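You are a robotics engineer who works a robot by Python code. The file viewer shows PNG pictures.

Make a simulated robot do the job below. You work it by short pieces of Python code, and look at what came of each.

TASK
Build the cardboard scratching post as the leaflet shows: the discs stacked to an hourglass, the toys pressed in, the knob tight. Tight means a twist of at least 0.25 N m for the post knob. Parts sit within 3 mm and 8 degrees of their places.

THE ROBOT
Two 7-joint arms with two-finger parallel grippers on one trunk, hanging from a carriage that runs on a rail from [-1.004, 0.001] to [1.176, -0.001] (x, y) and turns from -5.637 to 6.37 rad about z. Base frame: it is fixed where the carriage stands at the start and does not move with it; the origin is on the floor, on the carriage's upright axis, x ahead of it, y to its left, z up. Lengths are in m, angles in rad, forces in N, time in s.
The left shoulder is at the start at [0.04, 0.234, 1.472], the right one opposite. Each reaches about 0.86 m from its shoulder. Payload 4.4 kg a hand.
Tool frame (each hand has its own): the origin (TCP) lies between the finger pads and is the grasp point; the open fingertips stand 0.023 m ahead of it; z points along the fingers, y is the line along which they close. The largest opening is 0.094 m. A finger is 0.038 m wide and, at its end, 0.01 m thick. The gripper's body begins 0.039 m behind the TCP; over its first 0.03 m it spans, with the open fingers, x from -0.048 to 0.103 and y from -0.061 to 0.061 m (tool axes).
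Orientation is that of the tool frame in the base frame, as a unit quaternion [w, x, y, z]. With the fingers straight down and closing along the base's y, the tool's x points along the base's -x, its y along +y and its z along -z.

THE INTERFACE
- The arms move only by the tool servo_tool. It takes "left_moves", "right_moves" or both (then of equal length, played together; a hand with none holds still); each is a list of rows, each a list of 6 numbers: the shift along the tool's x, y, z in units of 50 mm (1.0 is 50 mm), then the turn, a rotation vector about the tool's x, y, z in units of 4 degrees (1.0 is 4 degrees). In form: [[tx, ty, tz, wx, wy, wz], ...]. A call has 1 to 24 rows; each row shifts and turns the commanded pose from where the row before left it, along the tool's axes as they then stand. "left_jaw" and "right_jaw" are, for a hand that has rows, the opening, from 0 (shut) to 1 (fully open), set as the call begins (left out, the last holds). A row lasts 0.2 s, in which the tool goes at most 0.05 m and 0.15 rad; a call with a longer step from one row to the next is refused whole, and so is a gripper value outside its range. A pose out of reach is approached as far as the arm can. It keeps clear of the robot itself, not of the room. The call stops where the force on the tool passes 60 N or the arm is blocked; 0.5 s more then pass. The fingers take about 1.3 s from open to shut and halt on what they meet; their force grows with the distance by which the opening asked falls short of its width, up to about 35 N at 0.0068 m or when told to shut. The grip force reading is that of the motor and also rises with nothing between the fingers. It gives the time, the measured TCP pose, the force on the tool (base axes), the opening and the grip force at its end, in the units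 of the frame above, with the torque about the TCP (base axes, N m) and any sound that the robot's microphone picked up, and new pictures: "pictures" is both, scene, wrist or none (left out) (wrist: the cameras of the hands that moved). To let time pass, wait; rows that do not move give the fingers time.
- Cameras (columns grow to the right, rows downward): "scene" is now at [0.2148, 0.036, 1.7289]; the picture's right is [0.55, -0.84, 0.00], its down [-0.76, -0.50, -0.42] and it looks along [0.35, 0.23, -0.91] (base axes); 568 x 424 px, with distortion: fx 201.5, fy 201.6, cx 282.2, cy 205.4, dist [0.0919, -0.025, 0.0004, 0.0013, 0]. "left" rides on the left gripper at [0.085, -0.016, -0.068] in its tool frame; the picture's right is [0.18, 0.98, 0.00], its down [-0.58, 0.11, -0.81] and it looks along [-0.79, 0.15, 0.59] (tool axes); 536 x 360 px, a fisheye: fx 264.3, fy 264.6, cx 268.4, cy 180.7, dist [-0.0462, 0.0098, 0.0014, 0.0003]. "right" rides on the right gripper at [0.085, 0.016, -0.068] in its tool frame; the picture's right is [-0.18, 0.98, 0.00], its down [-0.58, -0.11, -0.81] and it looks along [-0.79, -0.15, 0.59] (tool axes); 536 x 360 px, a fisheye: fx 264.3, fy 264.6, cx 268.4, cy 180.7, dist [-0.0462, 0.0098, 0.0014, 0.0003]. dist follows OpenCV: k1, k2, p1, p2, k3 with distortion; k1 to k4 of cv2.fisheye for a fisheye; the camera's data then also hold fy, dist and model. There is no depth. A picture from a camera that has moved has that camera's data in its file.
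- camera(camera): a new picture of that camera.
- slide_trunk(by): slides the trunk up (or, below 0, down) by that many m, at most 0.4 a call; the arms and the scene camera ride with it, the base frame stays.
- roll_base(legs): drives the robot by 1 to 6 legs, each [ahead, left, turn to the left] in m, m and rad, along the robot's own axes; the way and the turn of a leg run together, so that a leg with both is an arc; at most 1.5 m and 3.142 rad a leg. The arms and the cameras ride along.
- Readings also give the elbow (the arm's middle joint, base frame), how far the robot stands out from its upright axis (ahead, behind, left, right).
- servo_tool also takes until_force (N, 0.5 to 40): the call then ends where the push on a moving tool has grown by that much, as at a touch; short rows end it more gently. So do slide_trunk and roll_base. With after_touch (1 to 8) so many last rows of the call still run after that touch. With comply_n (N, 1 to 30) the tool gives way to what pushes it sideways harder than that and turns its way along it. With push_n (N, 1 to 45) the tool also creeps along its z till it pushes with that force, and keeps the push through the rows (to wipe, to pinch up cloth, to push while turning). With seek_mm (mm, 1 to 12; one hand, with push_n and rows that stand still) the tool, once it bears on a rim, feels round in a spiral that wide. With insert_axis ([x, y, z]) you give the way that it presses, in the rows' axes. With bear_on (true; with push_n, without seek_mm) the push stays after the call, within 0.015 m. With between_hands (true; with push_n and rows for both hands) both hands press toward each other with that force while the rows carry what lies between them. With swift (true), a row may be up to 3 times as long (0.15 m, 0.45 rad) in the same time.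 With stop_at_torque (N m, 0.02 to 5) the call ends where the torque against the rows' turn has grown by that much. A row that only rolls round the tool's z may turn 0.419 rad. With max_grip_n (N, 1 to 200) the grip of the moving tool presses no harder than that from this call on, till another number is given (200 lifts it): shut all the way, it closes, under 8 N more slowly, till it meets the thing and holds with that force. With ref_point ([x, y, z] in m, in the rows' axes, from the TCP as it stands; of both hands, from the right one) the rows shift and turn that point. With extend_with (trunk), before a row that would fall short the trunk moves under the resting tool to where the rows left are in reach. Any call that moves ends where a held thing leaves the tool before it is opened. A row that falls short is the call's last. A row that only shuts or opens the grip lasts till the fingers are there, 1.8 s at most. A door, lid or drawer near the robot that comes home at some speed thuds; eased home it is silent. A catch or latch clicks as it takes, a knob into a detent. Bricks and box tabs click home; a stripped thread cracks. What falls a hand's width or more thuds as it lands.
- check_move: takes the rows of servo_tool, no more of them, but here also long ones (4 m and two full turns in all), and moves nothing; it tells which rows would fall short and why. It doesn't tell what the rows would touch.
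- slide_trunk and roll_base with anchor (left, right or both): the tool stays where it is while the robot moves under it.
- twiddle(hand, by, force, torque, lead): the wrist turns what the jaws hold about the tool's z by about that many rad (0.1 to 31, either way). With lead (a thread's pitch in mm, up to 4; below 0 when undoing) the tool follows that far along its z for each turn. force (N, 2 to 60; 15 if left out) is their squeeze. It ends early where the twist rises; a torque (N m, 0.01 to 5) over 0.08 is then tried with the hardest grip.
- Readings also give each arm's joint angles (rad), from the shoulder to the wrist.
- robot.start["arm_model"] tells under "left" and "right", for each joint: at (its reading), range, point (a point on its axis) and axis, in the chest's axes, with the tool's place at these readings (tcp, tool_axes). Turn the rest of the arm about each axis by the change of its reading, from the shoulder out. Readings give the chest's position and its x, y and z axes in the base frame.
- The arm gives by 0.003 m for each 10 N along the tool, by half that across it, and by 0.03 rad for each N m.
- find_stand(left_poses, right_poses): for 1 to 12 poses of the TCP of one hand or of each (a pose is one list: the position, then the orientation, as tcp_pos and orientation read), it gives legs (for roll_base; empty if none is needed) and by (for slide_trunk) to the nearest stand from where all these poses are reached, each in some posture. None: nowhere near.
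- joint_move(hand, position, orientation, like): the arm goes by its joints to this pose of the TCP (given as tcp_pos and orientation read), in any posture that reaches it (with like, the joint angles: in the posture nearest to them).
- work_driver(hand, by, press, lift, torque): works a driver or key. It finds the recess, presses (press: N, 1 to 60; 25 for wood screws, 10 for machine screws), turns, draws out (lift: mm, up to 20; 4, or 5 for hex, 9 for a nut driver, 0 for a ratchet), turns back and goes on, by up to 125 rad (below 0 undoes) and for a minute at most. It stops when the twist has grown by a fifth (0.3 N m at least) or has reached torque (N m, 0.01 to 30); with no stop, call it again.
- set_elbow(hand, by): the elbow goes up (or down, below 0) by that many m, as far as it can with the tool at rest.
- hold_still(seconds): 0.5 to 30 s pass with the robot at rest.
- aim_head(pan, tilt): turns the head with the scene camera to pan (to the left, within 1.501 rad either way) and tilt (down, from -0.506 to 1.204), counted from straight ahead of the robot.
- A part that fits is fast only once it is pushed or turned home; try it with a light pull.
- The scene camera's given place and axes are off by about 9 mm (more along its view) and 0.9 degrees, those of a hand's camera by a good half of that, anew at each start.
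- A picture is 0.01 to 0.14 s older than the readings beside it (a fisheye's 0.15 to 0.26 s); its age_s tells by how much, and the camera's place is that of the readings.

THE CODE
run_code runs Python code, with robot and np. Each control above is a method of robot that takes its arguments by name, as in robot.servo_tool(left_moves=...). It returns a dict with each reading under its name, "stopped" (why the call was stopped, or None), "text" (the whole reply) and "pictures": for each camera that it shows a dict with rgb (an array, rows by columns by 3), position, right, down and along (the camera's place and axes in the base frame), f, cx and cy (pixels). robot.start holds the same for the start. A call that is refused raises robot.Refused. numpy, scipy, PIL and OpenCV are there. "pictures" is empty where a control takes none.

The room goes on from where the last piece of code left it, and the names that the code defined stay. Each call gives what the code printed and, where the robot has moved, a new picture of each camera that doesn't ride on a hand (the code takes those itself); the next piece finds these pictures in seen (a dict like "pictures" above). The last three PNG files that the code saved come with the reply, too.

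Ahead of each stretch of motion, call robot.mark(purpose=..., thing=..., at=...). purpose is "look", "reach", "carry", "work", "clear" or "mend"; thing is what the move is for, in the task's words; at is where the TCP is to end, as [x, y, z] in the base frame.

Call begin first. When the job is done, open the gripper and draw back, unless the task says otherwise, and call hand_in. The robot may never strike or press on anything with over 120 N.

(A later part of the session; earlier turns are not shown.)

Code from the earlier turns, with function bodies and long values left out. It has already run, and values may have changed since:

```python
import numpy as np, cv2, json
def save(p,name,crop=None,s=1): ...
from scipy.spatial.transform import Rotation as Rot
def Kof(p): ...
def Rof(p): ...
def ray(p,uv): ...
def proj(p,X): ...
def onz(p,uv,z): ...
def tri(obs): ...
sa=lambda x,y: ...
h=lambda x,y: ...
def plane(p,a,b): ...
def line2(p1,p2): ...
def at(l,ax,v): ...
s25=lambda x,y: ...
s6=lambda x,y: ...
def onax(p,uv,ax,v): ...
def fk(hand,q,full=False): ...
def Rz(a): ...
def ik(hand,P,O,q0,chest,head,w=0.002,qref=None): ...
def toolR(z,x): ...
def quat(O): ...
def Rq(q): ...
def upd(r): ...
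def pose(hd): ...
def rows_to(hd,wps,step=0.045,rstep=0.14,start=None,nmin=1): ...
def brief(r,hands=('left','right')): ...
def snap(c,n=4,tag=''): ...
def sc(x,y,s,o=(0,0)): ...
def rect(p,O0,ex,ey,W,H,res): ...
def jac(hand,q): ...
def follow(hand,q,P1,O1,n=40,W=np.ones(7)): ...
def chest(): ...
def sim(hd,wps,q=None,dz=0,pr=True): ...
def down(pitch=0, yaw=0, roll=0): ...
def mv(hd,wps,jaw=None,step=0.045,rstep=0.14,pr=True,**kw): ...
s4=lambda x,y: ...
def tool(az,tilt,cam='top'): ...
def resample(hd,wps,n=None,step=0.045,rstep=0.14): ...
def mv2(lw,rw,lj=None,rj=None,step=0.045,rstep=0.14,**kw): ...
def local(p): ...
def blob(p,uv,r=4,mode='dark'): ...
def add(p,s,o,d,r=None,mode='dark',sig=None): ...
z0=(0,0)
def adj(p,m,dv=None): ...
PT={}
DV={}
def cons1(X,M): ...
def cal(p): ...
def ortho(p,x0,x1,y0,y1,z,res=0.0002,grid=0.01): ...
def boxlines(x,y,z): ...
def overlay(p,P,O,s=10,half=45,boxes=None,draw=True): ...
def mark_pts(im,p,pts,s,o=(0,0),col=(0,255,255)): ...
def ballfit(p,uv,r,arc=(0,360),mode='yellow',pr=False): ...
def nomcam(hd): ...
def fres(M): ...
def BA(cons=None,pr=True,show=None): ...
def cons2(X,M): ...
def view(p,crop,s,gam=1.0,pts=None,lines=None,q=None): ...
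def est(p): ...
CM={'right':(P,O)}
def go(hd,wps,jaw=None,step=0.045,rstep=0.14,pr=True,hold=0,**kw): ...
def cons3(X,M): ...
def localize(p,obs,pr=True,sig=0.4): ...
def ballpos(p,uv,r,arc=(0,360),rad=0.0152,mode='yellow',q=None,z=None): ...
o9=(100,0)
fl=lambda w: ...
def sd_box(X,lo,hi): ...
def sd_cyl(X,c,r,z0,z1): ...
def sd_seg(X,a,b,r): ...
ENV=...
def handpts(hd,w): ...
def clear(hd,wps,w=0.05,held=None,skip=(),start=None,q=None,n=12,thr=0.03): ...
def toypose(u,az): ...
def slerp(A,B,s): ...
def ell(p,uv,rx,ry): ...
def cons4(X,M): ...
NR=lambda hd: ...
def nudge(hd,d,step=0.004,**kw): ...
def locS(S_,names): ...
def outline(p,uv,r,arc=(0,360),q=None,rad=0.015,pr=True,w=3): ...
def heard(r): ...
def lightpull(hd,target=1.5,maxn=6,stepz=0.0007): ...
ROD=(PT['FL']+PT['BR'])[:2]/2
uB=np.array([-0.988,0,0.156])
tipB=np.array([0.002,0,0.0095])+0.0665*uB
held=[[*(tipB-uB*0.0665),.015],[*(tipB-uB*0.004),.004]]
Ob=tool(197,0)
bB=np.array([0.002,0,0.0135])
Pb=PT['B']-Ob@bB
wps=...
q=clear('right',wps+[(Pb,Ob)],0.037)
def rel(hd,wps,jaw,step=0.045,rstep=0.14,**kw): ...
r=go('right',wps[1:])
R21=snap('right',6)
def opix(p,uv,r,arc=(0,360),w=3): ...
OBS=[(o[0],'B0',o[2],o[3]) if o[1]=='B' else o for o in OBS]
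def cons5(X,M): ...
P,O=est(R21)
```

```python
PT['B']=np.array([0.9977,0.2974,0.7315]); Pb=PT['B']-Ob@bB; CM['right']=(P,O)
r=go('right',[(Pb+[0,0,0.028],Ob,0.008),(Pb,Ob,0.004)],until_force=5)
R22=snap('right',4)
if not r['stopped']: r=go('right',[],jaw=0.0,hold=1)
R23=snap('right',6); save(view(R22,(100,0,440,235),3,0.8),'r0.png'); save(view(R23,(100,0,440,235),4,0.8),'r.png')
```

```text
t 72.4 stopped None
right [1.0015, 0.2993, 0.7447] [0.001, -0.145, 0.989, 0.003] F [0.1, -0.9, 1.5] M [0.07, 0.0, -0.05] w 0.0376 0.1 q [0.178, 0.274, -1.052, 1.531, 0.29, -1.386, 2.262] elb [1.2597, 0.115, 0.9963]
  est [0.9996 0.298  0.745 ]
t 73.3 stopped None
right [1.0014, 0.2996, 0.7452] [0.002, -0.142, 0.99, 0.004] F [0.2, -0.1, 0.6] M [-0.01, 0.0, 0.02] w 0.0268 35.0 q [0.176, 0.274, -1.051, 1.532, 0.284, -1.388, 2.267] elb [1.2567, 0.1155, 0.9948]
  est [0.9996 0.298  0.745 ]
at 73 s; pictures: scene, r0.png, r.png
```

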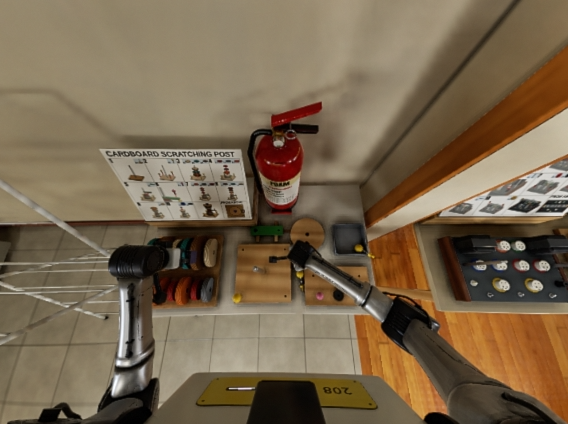

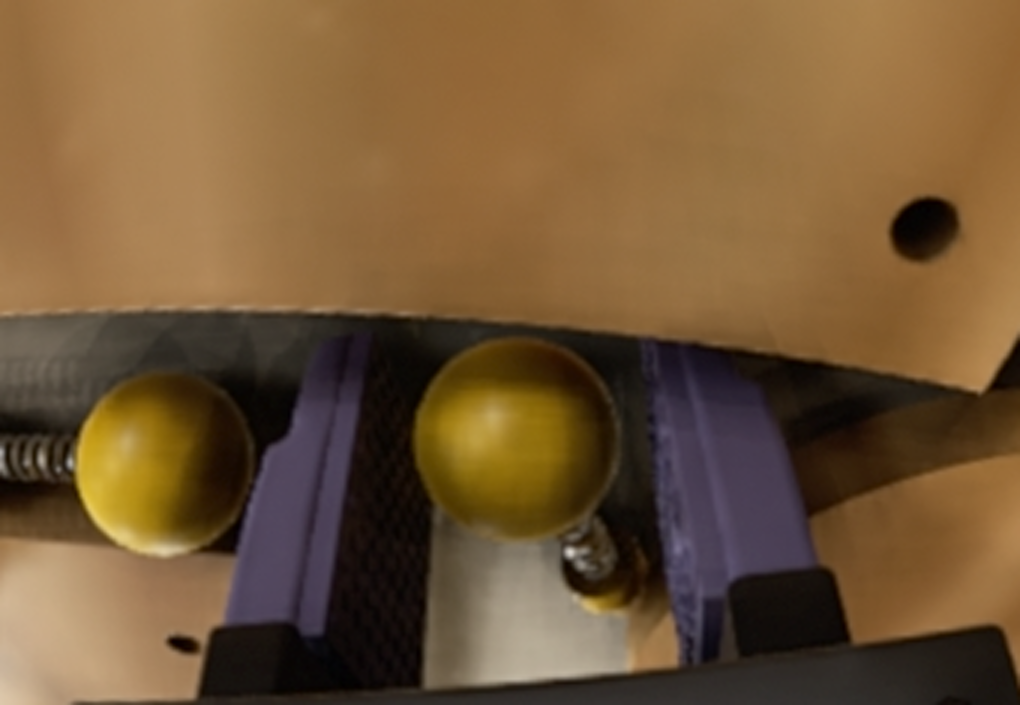

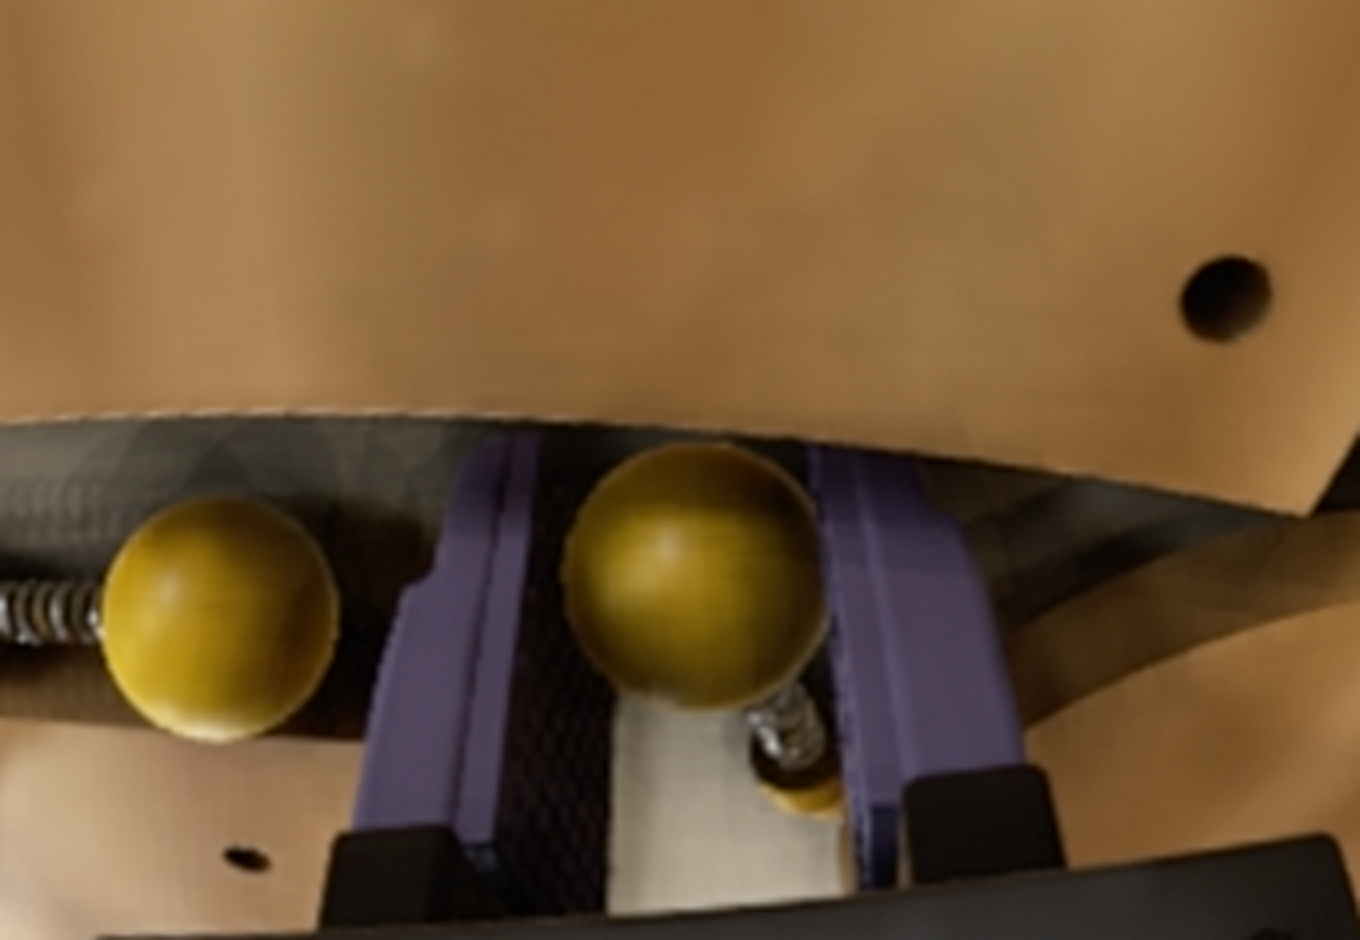

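```python
n_=NR('right')
def on_sphere(q,uv,c,r,far=True):
    d=ray(q,uv); o=q['position']-c; b=d@o; t=-b+(1 if far else -1)*np.sqrt(b*b-(o@o-r*r)); return q['position']+t*d
b=outline(R23,sc(697,576,4,o9),33.3,(100,400),q=n_,rad=0.0153); print('ball',b)
localize(R23,dict(BR=blob(R23,sc(1226,298,4,o9),14),A=opix(R23,sc(220,619,4,o9),30),H1=ell(R23,sc(246,859,4,o9),8,5),pBR=sc(1307,516,4,o9)))
P,O=est(R23); print(P,'ball by map',O.T@(onz(cal(R23),proj(n_,b),0.7315)-P))
bB=(b+O.T@(onz(cal(R23),proj(n_,b),0.7315)-P))/2
ct=on_sphere(n_,sc(797,750,4,o9),bB,0.044); uB=(ct-bB)/0.044; print(uB,O@uB)
save(view(R23,(265,160,325,215),16,0.7,q=n_,lines=[[bB+uB*s+0.008*(np.cos(a)*np.cross(uB,[0,0,1])+np.sin(a)*np.cross(uB,np.cross(uB,[0,0,1])))/np.linalg.norm(np.cross(uB,[0,0,1])) for a in np.linspace(0,6.28,24)] for s in(.044,.0527)]),'r.png')
tipB=bB+0.0665*uB; held=[[*bB,.015],[*(tipB-uB*0.004),.004],[*(tipB-uB*0.018),.008]]
CM['right']=(P,O)
Oi=toypose(uB,184); Pi=PT['BL']+[0,0,0.025]-Oi@tipB
O1=Rz(np.radians(-10))@O; P1=P+O@bB-O1@bB+[0,-0.002,0.001]
wps=[(P1,O1,0.01),(P1+[0.003,0,0.05],O1,0.025),([0.975,0.345,0.86],slerp(O1,Oi,0.55)),([0.88,0.345,0.85],Oi),(Pi,Oi)]
clear('right',wps+[(Pi-[0,0,0.039],Oi)],0.028,held); rows=rows_to('right',wps,0.04,0.14,start=CM['right']); print(len(rows),robot.check_move(right_moves=rows)['text'])
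```

```text
outline [274.2003 143.6516] 34.4734426037147 0.3899194462867024
ball [ 0.0023 -0.0004  0.0133]
outline [154.2231 153.7607] 30.639156064195387 0.263587513742176
dv [-0.4 -0.4  0.1 -1.1  2.2 -3.5] res [ 0.1  0.3 -0.1  0.  -0.1 -0.1 -0.  -0.3]
[1.0001 0.2996 0.7442] ball by map [ 0.0029 -0.0003  0.0127]
[-0.9792  0.1676  0.1143] [ 0.8932  0.4359 -0.1108]
0 q [ 0.14  0.25 -1.    1.53  0.25 -1.4   2.4 ] margin 0.60 dq 0.01 {'table': '-0.001 held @0.08', 'plate': '0.004 finger @0.08', 'board': '0.005 finger @0.83', 'round': '-0.001 held @0.08'}
1 q [ 0.14  0.29 -0.98  1.71  0.27 -1.54  2.42] margin 0.46 dq 0.02 {'table': '0.004 held @0.08', 'plate': '0.008 finger @0.08', 'board': '0.006 finger @0.33', 'round': '0.008 finger @0.17'}
2 q [ 0.1   0.32 -0.67  1.71  1.04 -1.2   2.09] margin 0.50 dq 0.07 {}
3 q [ 0.06  0.05 -0.53  1.28  1.64 -1.13  1.51] margin 0.45 dq 0.05 {}
4 q [ 0.12 -0.14 -0.58  1.03  1.59 -1.04  1.39] margin 0.26 dq 0.03 {'rod': '0.029 body @0.92', 'plate': '0.026 held @1.00'}
5 q [ 0.19 -0.2  -0.53  0.78  1.66 -1.07  1.2 ] margin 0.20 dq 0.02 {'plate': '-0.013 held @1.00', 'rod': '0.030 body @1.00', 'table': '0.010 held @1.00', 'round': '0.018 wrist @1.00', 'green': '0.020 body @1.00'}
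19 every row is in reach
at 73 s; pictures: scene, r.png
```

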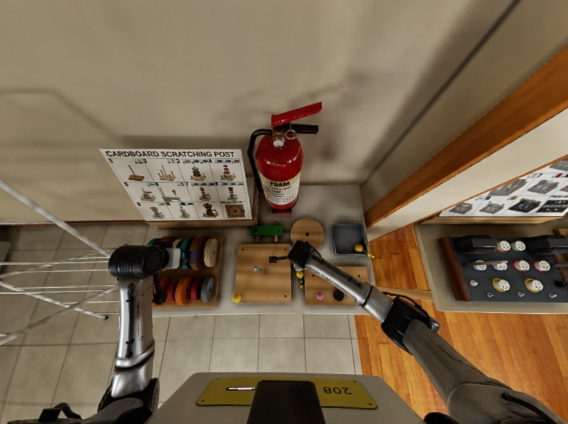

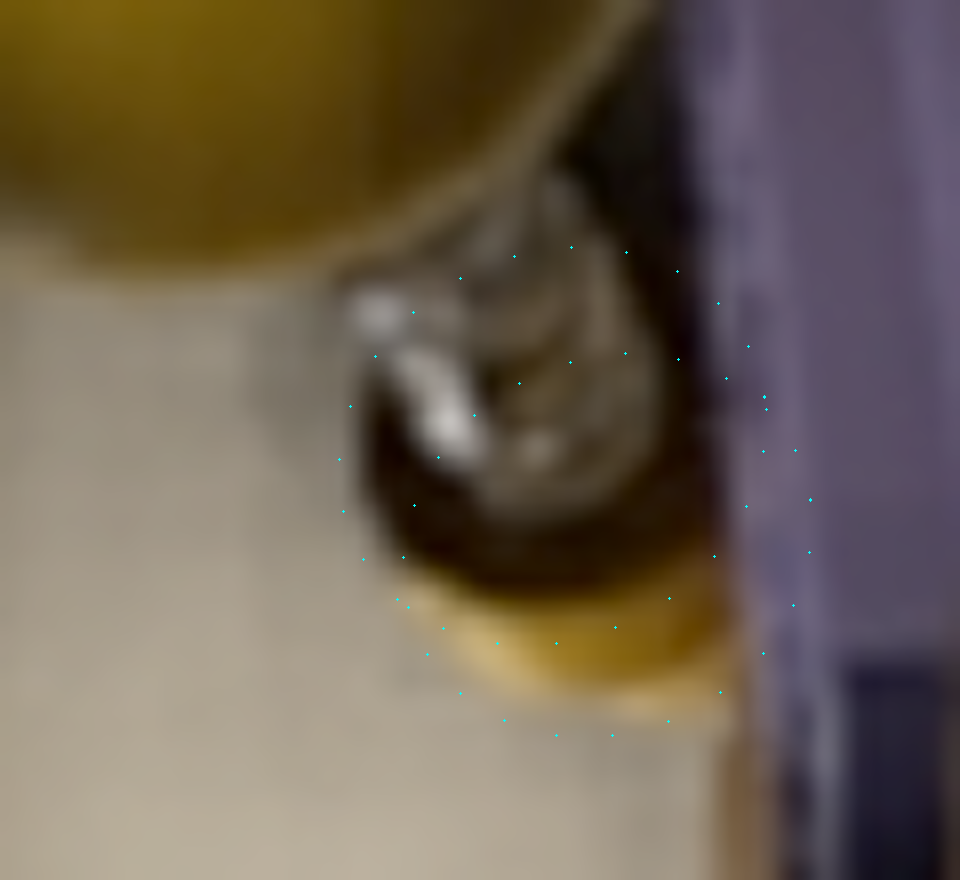

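```python
ct=on_sphere(n_,sc(556,408,16,(265,160)),bB,0.044); uB=(ct-bB)/0.044; print(uB,O@uB)
tipB=bB+0.0665*uB
Oi=toypose(uB,184); Pi=PT['BL']+[0,0,0.025]-Oi@tipB
wps=[(P1,O1,0.01),(P1+[0.003,0,0.05],O1,0.025),([0.975,0.345,0.86],slerp(O1,Oi,0.55)),([0.88,0.345,0.85],Oi),(Pi,Oi)]
robot.mark(purpose='carry',thing='yellow spring toy',at=[float(v) for v in Pi-[0,0,0.039]])
r=go('right',wps,step=0.04,rstep=0.12); print(heard(r))
R24=snap('right',6); S24=snap('scene',6); L24=snap('left',6)
save(view(R24,(0,0,536,260),3,0.8,pts={k:PT[k] for k in('BL','FL','pBL','pFL','G1','lBR')}),'r.png'); save(view(R24,(255,150,335,230),12,0.8,pts={k:PT[k] for k in('BL','pBL')}),'r1.png'); save(view(L24,(0,0,220,130),6,0.8,pts={k:PT[k] for k in('BL','pBL','G1','G2')}),'l.png')
```

```text
[-0.974   0.1755  0.1433] [ 0.886   0.4422 -0.1397]
t 78.1 stopped None
right [0.7863, 0.3379, 0.832] [-0.647, 0.042, 0.757, -0.08] F [0.0, -0.3, -0.5] M [0.01, 0.04, 0.03] w 0.0268 35.0 q [0.108, -0.14, -0.581, 1.075, 1.536, -1.021, 1.454] elb [1.1162, 0.1041, 0.9928]
  est [0.7846 0.3389 0.8315]
[]
at 78 s; pictures: scene, r.png, r1.png, l.png
```

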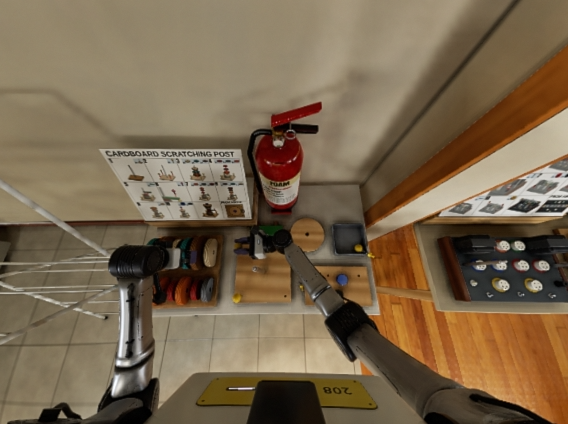

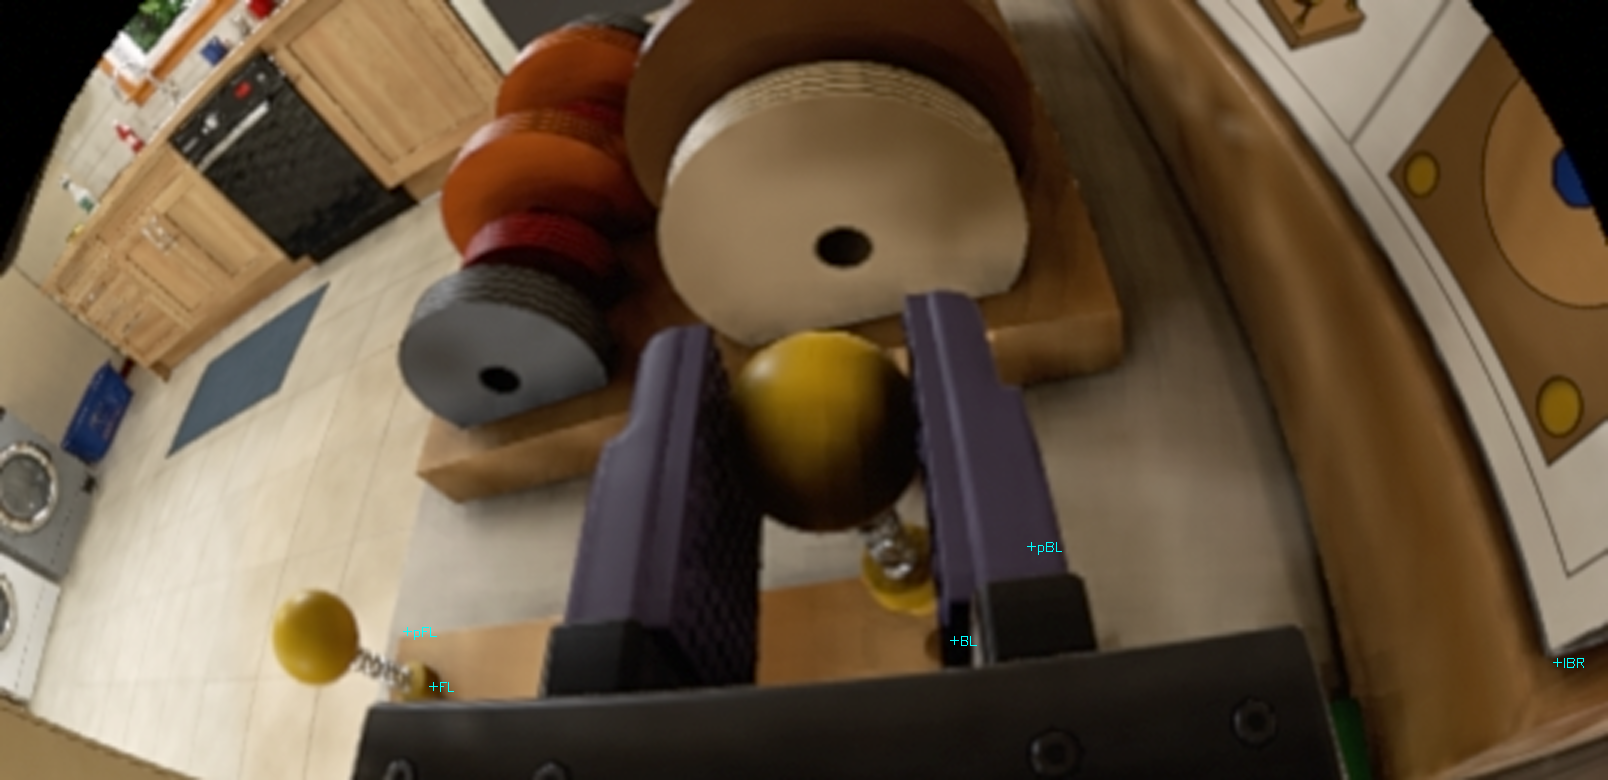

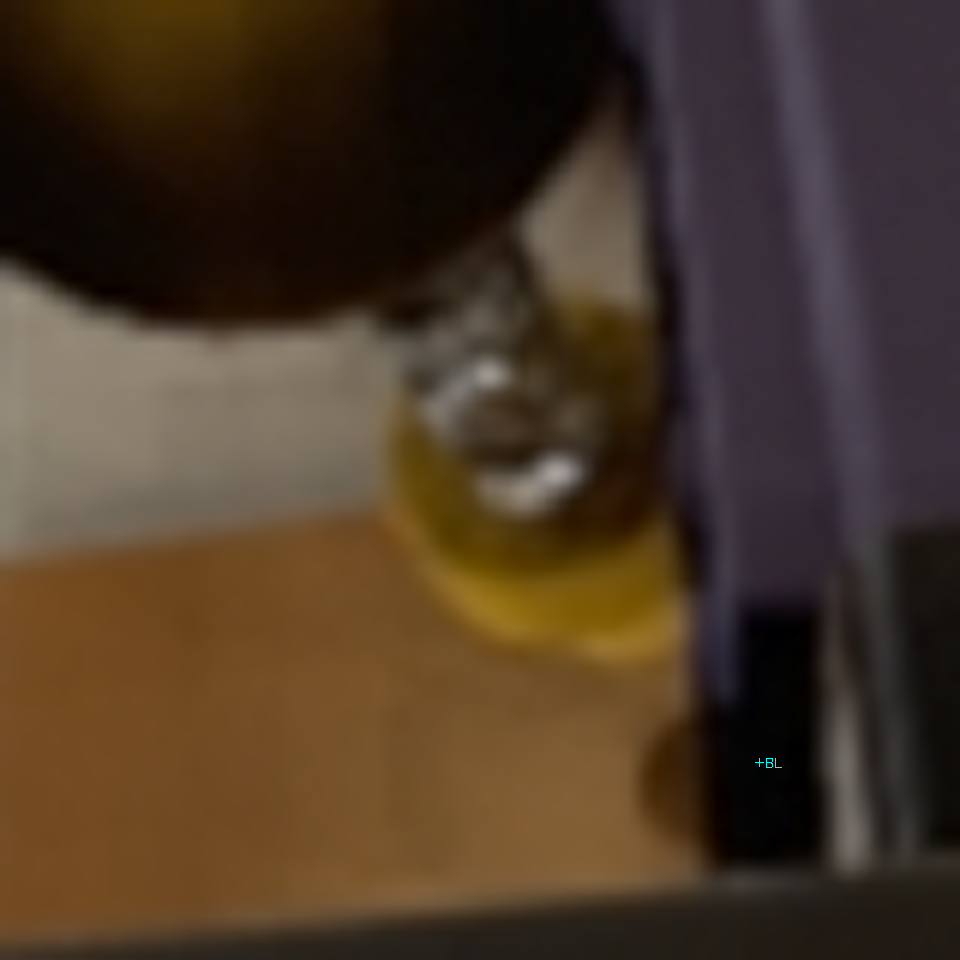

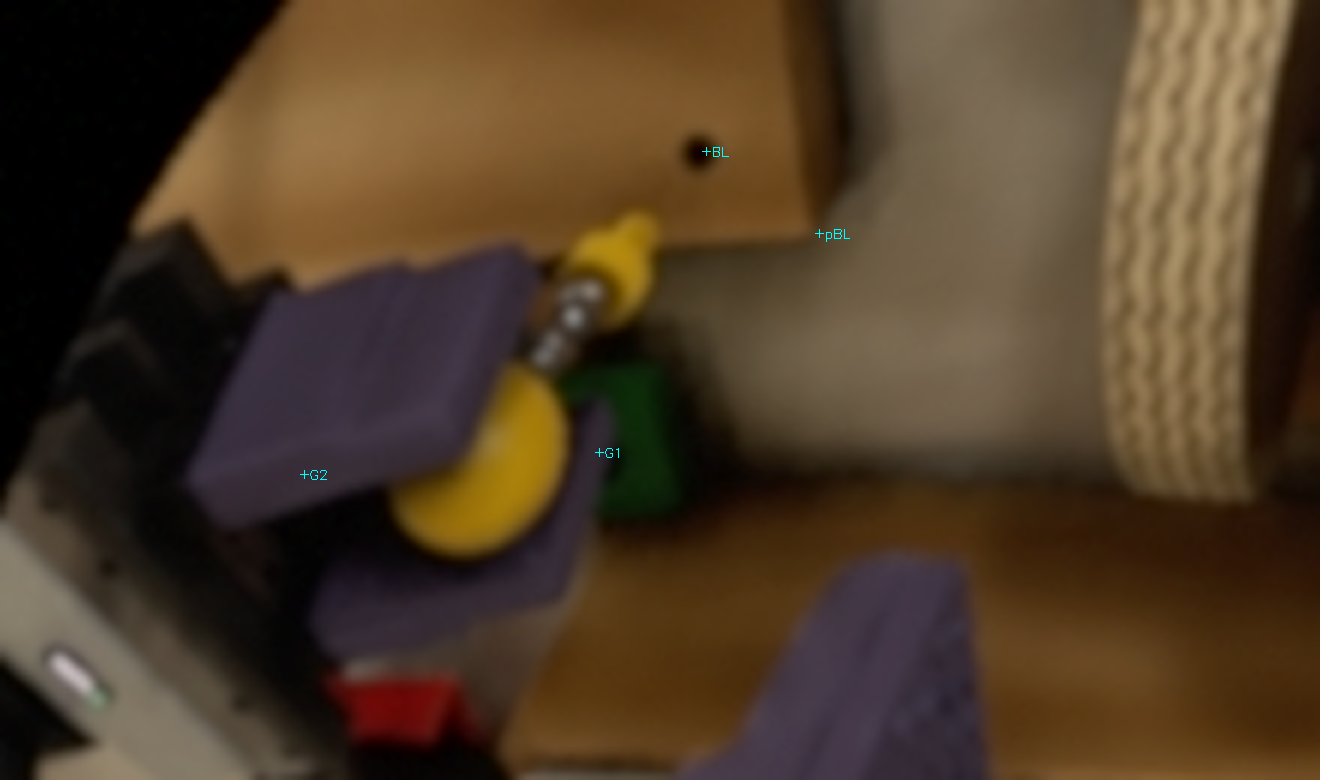

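```python
oz=(255,150)
PT['TFL']=PT['FL']+[0,0,0.0527]
localize(R24,dict(BL=sc(706,778,12,oz),TFL=opix(R24,sc(315,637,3),14.5,w=2.5),lBR=sc(1548,658,3)))
localize(L24,dict(BL=blob(L24,sc(699,151,6),5),pBL=sc(812,233,6)))
qa,qb=cal(R24),cal(L24); P,O=est(R24)
bl=opix(L24,sc(478,462,6),15.3,(-60,150))
Xb,e=tri([(qa,proj(n_,bB)),(qb,bl)]); print('ball',Xb-PT['BL'],e,'hand',P+O@bB-PT['BL'])
Xc,e=tri([(qa,sc(538,432,12,oz)),(qb,sc(590,292,6))]); print('collar',Xc-PT['BL'],e,'hand',P+O@(bB+.044*uB)-PT['BL'])
print('tip hand',P+O@tipB-PT['BL'])
print('plate edge',onz(qa,[sc(0,570,12,oz),sc(370,517,12,oz),sc(548,619,3),sc(410,637,3)],0.7408))
tipw=P+O@tipB
save(view(L24,(60,10,150,100),12,0.8,pts=dict(t=tipw,c=P+O@(bB+.044*uB),b=P+O@bB,BL=PT['BL'])),'l.png')
save(view(R24,(255,150,335,230),12,0.8,pts=dict(t=tipw,c=P+O@(bB+.044*uB),BL=PT['BL'])),'r.png')
```

```text
outline [104.7598 212.0777] 14.691448803374033 0.09626561813661849
dv [ 0.8  2.7 -0.6 -2.5  5.1 -7.3] res [ 0.9 -0.6 -0.6  0.  -0.3  0.4]
dv [-0.6  0.  -0.2 -0.   2.5  0.6] res [ 0.1 -0.3 -0.   0.3]
outline [78.6421 75.2755] 16.207993433953387 0.12089005043881265
ball [-0.0015  0.0005  0.0916] [array([-0.3,  0.3]), array([0.1, 0.1])] hand [-0.0015  0.0007  0.0917]
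collar [-0.001   0.0007  0.048 ] [array([-0.2,  0.2]), array([0.1, 0.1])] hand [-0.0015  0.0007  0.0477]
tip hand [-0.0015  0.0007  0.0252]
plate edge [[0.7505 0.2897 0.7408]
 [0.7507 0.3161 0.7408]
 [0.7493 0.2143 0.7408]
 [0.7492 0.1461 0.7408]]
at 78 s; pictures: l.png, r.png
```

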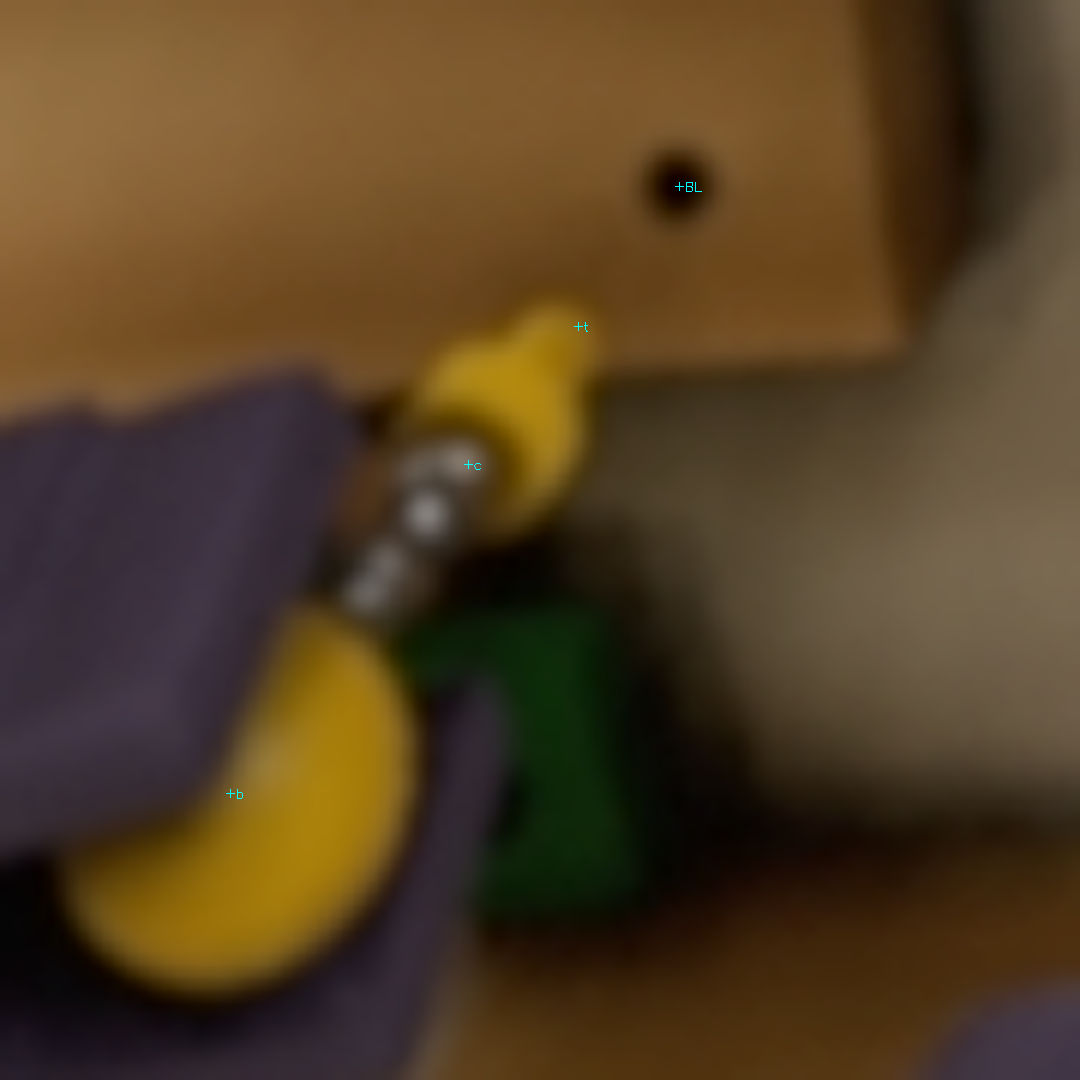

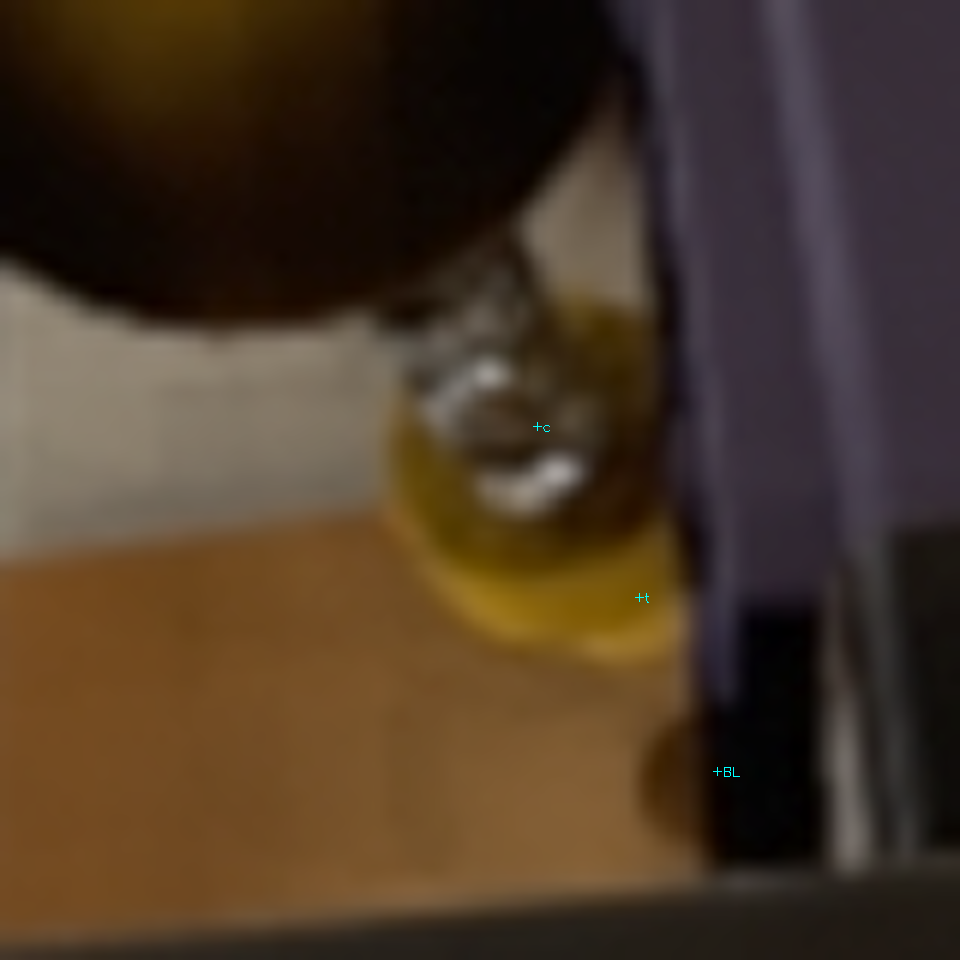

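```python
CM['right']=(P,O); d=np.array([0.001,-0.001,0])
robot.mark(purpose='work',thing='yellow spring toy (press into the base)',at=[float(v) for v in P+d-[0,0,0.039]])
r=go('right',[(P+d-[0,0,0.021],O,0.005),(P+d-[0,0,0.030],O,0.001),(P+d-[0,0,0.041],O,0.002)],until_force=5); print(heard(r))
R25=snap('right',6); L25=snap('left',6)
save(view(L25,(60,0,150,90),10,0.8),'l.png'); save(view(R25,(255,150,335,230),10,0.8),'r.png')
```

```text
t 81.1 stopped stopped in row 12 (right hand): the force on the tool changed by as much as was asked; the commanded pose now lies on the row's line, as far along as the tool got
right [0.787, 0.3374, 0.806] [-0.648, 0.041, 0.757, -0.08] F [0.5, -0.4, -0.4] M [0.0, -0.01, -0.02] w 0.0268 34.7 q [0.138, -0.166, -0.548, 0.934, 1.578, -1.04, 1.332] elb [1.1051, 0.1176, 0.9975]
  est [0.7838 0.339  0.8058]
[]
at 81 s; pictures: scene, l.png, r.png
```

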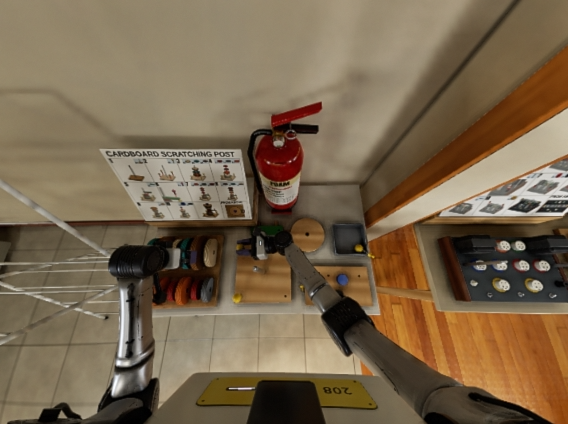

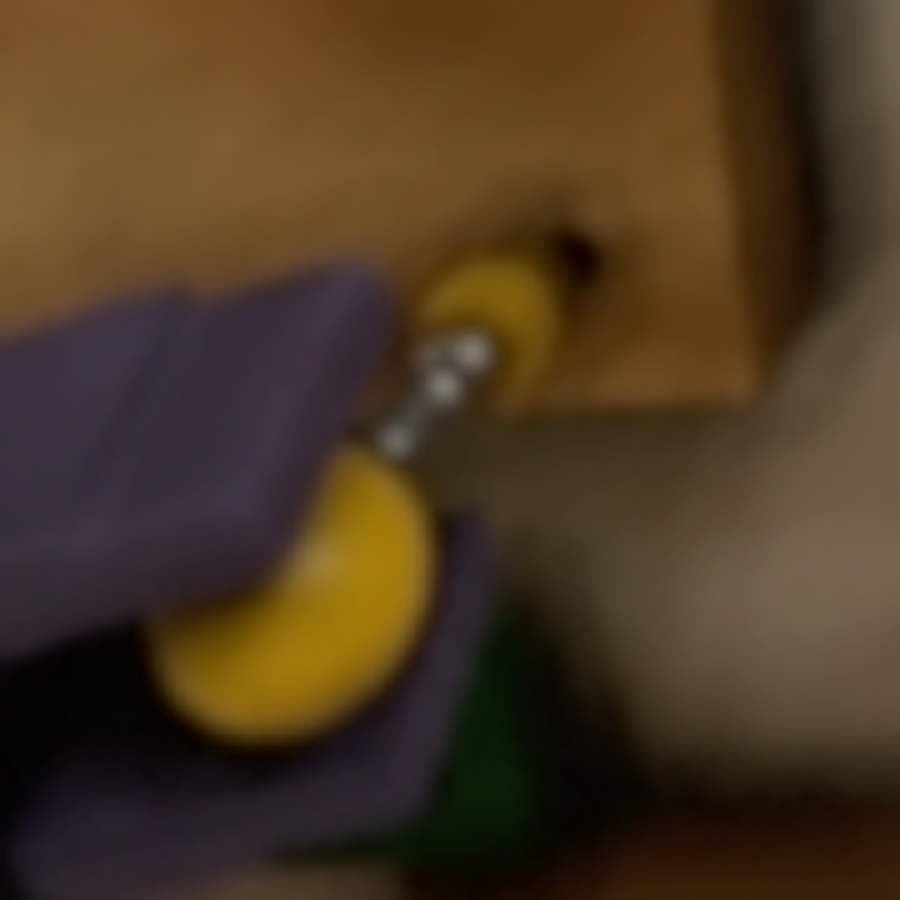

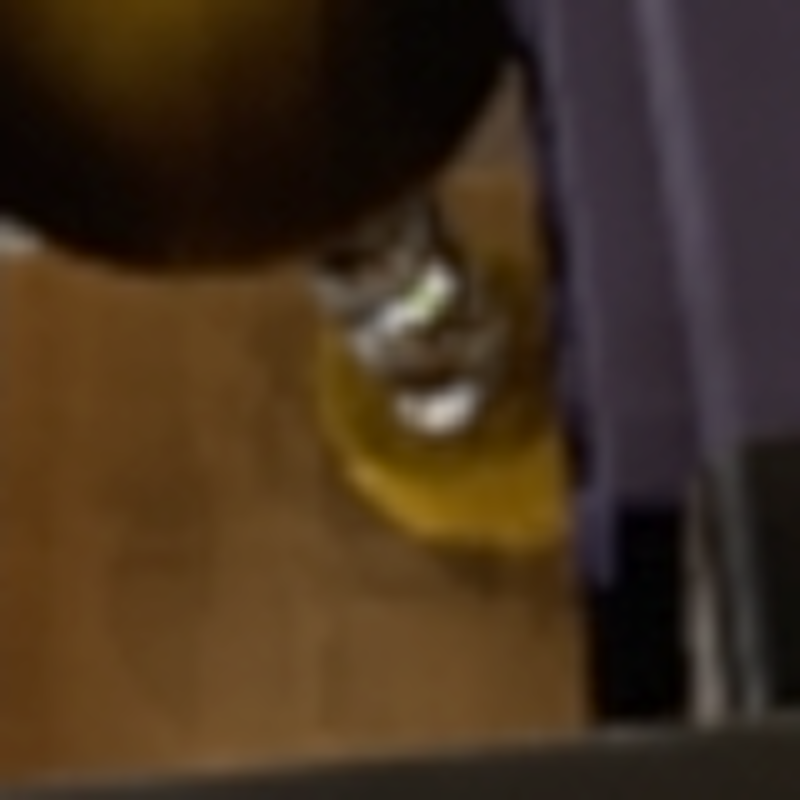

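```python
DV[L25['id']]=DV[L24['id']]+np.r_[L24['position']-L25['position'],0,0,0]
print(L25['position']-L24['position'])
# anchor this view on the previous one through the disc holes and toy
qa=cal(R24)
feat={'CH':(843,247),'GH':(499,380)}
fp={n:blob(R24,sc(*u,3),12 if n=='CH' else 9) for n,u in feat.items()}
PT['CH']=onax(qa,fp['CH'],0,0.677); PT['GH']=onax(qa,fp['GH'],0,0.677); print(PT['CH'],PT['GH'])
q0_=cal(R25)
localize(R25,dict(CH=blob(R25,proj(q0_,PT['CH']),14),GH=blob(R25,proj(q0_,PT['GH']),10),TFL=opix(R25,proj(q0_,PT['TFL']),15,w=3.5)))
P,O=est(R25); print('tip by hand',P+O@tipB-PT['BL'])
bl=opix(L25,sc(290,590,10,(60,0)),15,(-60,150)); bw=P+O@bB
print('ball by left',onz(cal(L25),bl,PT['BL'][2]+0.0662)-PT['BL'],'hand',bw-PT['BL'])
save(view(L25,(95,10,135,50),20,0.5,pts=dict(t=P+O@tipB,BL=PT['BL'])),'l.png')
```

```text
[-0.0005  0.0001  0.0002]
[0.677  0.3294 0.7877] [0.677  0.2054 0.7774]
outline [ 84.9455 196.3179] 15.072647449069878 0.09725021467036715
dv [ 0.3  1.2  0.6 -0.   4.  -0.7] res [ 0.1  0.1 -0.2 -0.6  0.1  0.4]
tip by hand [0.0018 0.0003 0.0004]
outline [88.1231 58.0574] 14.664942126317534 0.1057891604798675
ball by left [ 0.0011 -0.0006  0.0662] hand [0.0019 0.0001 0.0669]
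at 81 s; pictures: l.png
```

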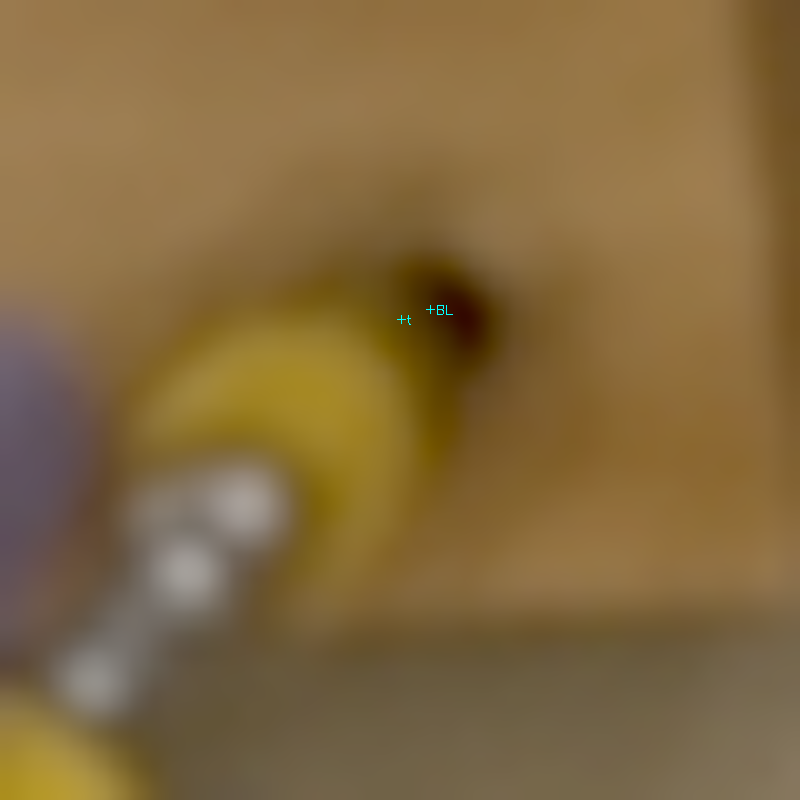

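```python
CM['right']=(P,O); d=np.array([-0.0022,0,0])
r=go('right',[(P+d+[0,0,0.0007],O,0.0012),(P+d-[0,0,0.004],O,0.001),(P+d-[0,0,0.016],O,0.002)],until_force=5); print(heard(r))
R25=snap('right',4); L25=snap('left',4)
save(np.hstack([view(L25,(60,0,150,90),8,0.7),view(R25,(245,140,335,230),8,0.8)]),'l.png')
```

```text
t 84.4 stopped stopped in row 13 (right hand): the force on the tool changed by as much as was asked; the commanded pose now lies on the row's line, as far along as the tool got
right [0.7842, 0.3376, 0.7927] [-0.65, 0.043, 0.754, -0.082] F [0.7, -1.1, 0.5] M [-0.03, -0.02, -0.07] w 0.0268 34.7 q [0.185, -0.168, -0.6, 0.817, 1.689, -1.018, 1.244] elb [1.1024, 0.1306, 0.9999]
  est [0.7837 0.3392 0.7937]
['heard: snap']
at 84 s; pictures: scene, l.png
```

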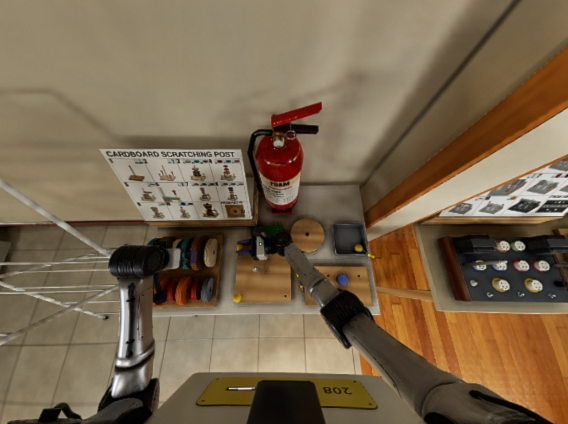

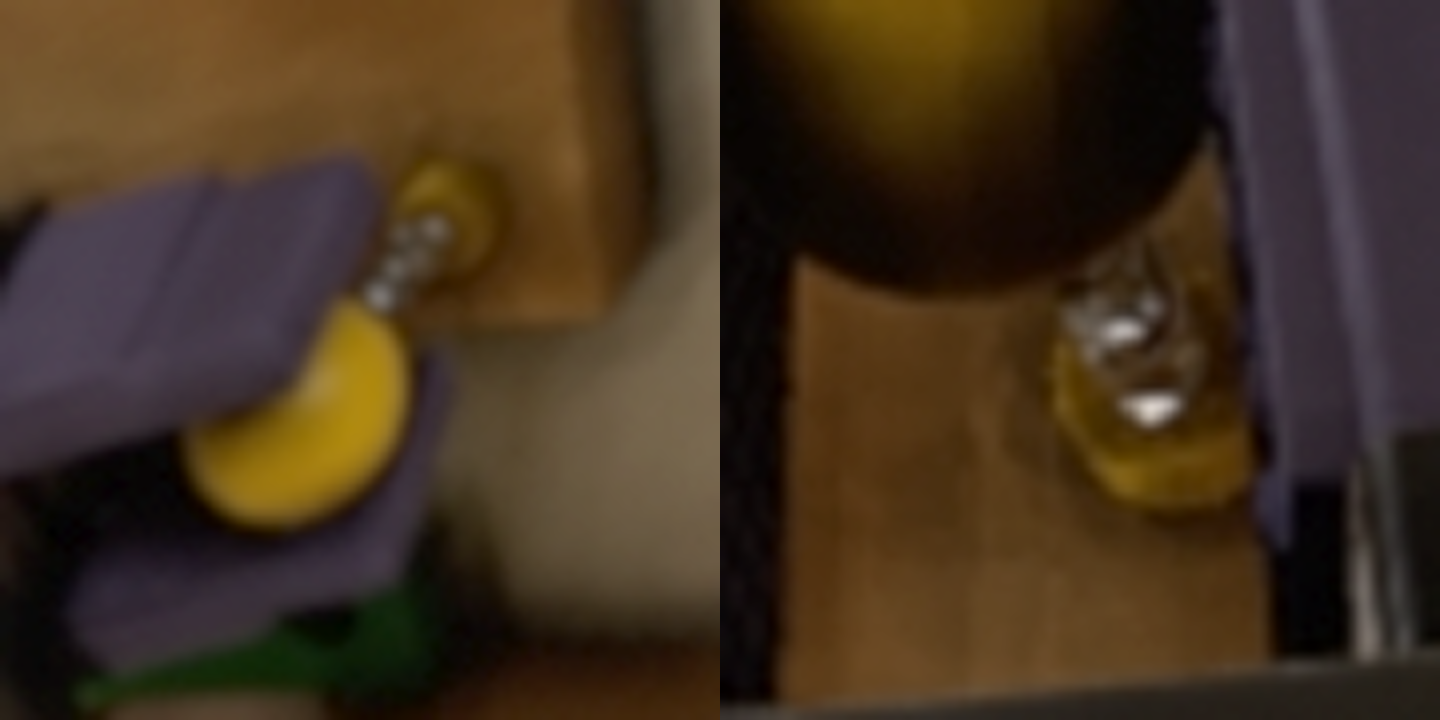

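```python
robot.mark(purpose='work',thing='yellow spring toy (light pull to check it)',at=[float(v) for v in CM['right'][0]])
print(lightpull('right',1.2,5,0.0005))
```

```text
[0.7843, 0.3375, 0.7928] [-2.1, 2.2, -1.8] []
holds at [-2.1  2.2 -1.8]
True
at 85 s; pictures: scene
```

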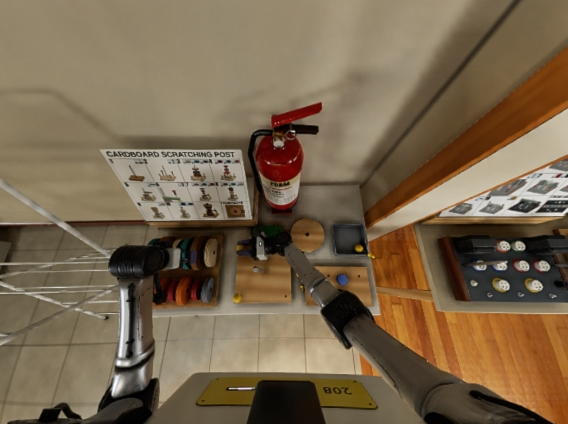

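```python
ENV['toyBL']=lambda X:sd_cyl(X,PT['BL'][:2],.015,.74,.809)
ENV['plate']=lambda X:sd_box(X,(.749,.139,.717),(.9697,.36,.741)); ENV['board']=lambda X:sd_box(X,(1.0251,.1294,.717),(1.275,.2686,.737)); ENV['round']=lambda X:sd_cyl(X,PT['RH'][:2],.073,.717,.742)
P,O=CM['right']; Oa=tool(275,43); Kt=np.array([-.019,0,.023])
Pa=np.array([1.0038,0.2105,0.7312])-Oa@Kt; print(Pa)
wps=[(P+[0.025,0,0.035],O),([0.92,0.35,0.87],O),([0.99,0.30,0.86],slerp(O,Oa,0.5)),(Pa+[0,0,0.028],Oa)]
q=clear('right',wps+[(Pa,Oa)],0.03)
uA=np.array([np.sin(np.radians(38)),0,np.cos(np.radians(38))]); nA=np.array([uA[2],0,-uA[0]]); bA=Kt+0.005*nA-0.032*uA; tipA=bA+0.0665*uA
held=[[*bA,.015],[*(tipA-uA*0.004),.004]]
Oi=toypose(uA,105); Pi=PT['BR']+[0,0,0.02]-Oi@tipA
clear('right',[(Pa+[0,0,0.06],Oa),([0.985,0.28,0.85],slerp(Oa,Oi,0.6)),(Pi,Oi),(Pi-[0,0,0.031],Oi)],0.008,held,start=(Pa,Oa),q=q)
```

```text
[1.0036 0.2123 0.761 ]
0 q [ 0.12 -0.07 -0.63  1.09  1.65 -1.01  1.43] margin 0.25 dq 0.02 {'plate': '0.010 body @0.08', 'rod': '0.027 body @0.92', 'round': '0.023 wrist @0.08', 'green': '0.025 body @0.08', 'toyBL': '-0.004 finger @0.33'}
1 q [ 0.06  0.17 -0.56  1.4   1.7  -1.11  1.6 ] margin 0.36 dq 0.03 {'rod': '0.028 body @0.08', 'toyBL': '0.014 finger @0.08'}
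2 q [ 0.29  0.33 -0.84  1.42  1.56 -1.59  1.3 ] margin 0.42 dq 0.05 {}
3 q [ 0.38  0.3  -1.28  1.46  1.1  -1.72  1.  ] margin 0.29 dq 0.04 {'plate': '0.020 finger @1.00', 'board': '0.022 finger @1.00'}
4 q [ 0.37  0.27 -1.29  1.34  1.08 -1.67  0.93] margin 0.29 dq 0.01 {'plate': '0.006 finger @1.00', 'board': '-0.004 finger @1.00', 'table': '0.014 finger @1.00'}
0 q [ 0.38  0.33 -1.26  1.57  1.12 -1.78  1.07] margin 0.23 dq 0.02 {'table': '0.014 held @0.08', 'plate': '0.017 held @0.08', 'board': '0.007 finger @0.08'}
1 q [ 0.44  0.43 -1.4   1.92  0.42 -1.51  1.19] margin 0.25 dq 0.07 {}
2 q [ 0.36  0.37 -1.53  1.72 -0.28 -1.17  1.37] margin 0.53 dq 0.06 {'plate': '0.020 held @1.00'}
3 q [ 0.35  0.34 -1.53  1.6  -0.31 -1.1   1.41] margin 0.74 dq 0.01 {'plate': '-0.011 held @1.00', 'table': '0.013 held @1.00'}
at 85 s; pictures: none, as the robot has not moved
```

```python
robot.mark(purpose='clear',thing='yellow spring toy',at=[float(v) for v in wps[0][0]])
rel('right',[(P+[0.04,0.002,0.03],O)],0.042,0.025)
robot.mark(purpose='reach',thing='yellow spring toy',at=[float(v) for v in Pa])
r=go('right',wps[1:3]+[(Pa+[0,0,0.02],Oa)],jaw=0.014); print(heard(r))
R26=snap('right',6); save(view(R26,(0,0,536,260),3,0.8,pts={k:PT[k] for k in('A','bBL','bFL','H1','H2','FR','pFR','PK','W','TFL')}),'r.png')
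```

```text
t 86.8 stopped None
right [0.8252, 0.3385, 0.8241] [-0.647, 0.042, 0.757, -0.081] F [-1.3, -0.1, -0.6] M [-0.03, 0.02, -0.02] w 0.0422 0.1 q [0.112, -0.038, -0.621, 1.112, 1.642, -1.026, 1.435] elb [1.1522, 0.1029, 0.9875]
[]
t 90.7 stopped None
right [1.0064, 0.2124, 0.7816] [0.243, 0.686, -0.628, 0.275] F [-1.0, -0.3, -0.1] M [0.02, -0.03, -0.01] w 0.0139 0.0 q [0.365, 0.293, -1.276, 1.435, 1.075, -1.723, 0.983] elb [1.2669, 0.1737, 1.0182]
  est [1.0036 0.2123 0.781 ]
[]
at 91 s; pictures: scene, r.png
```

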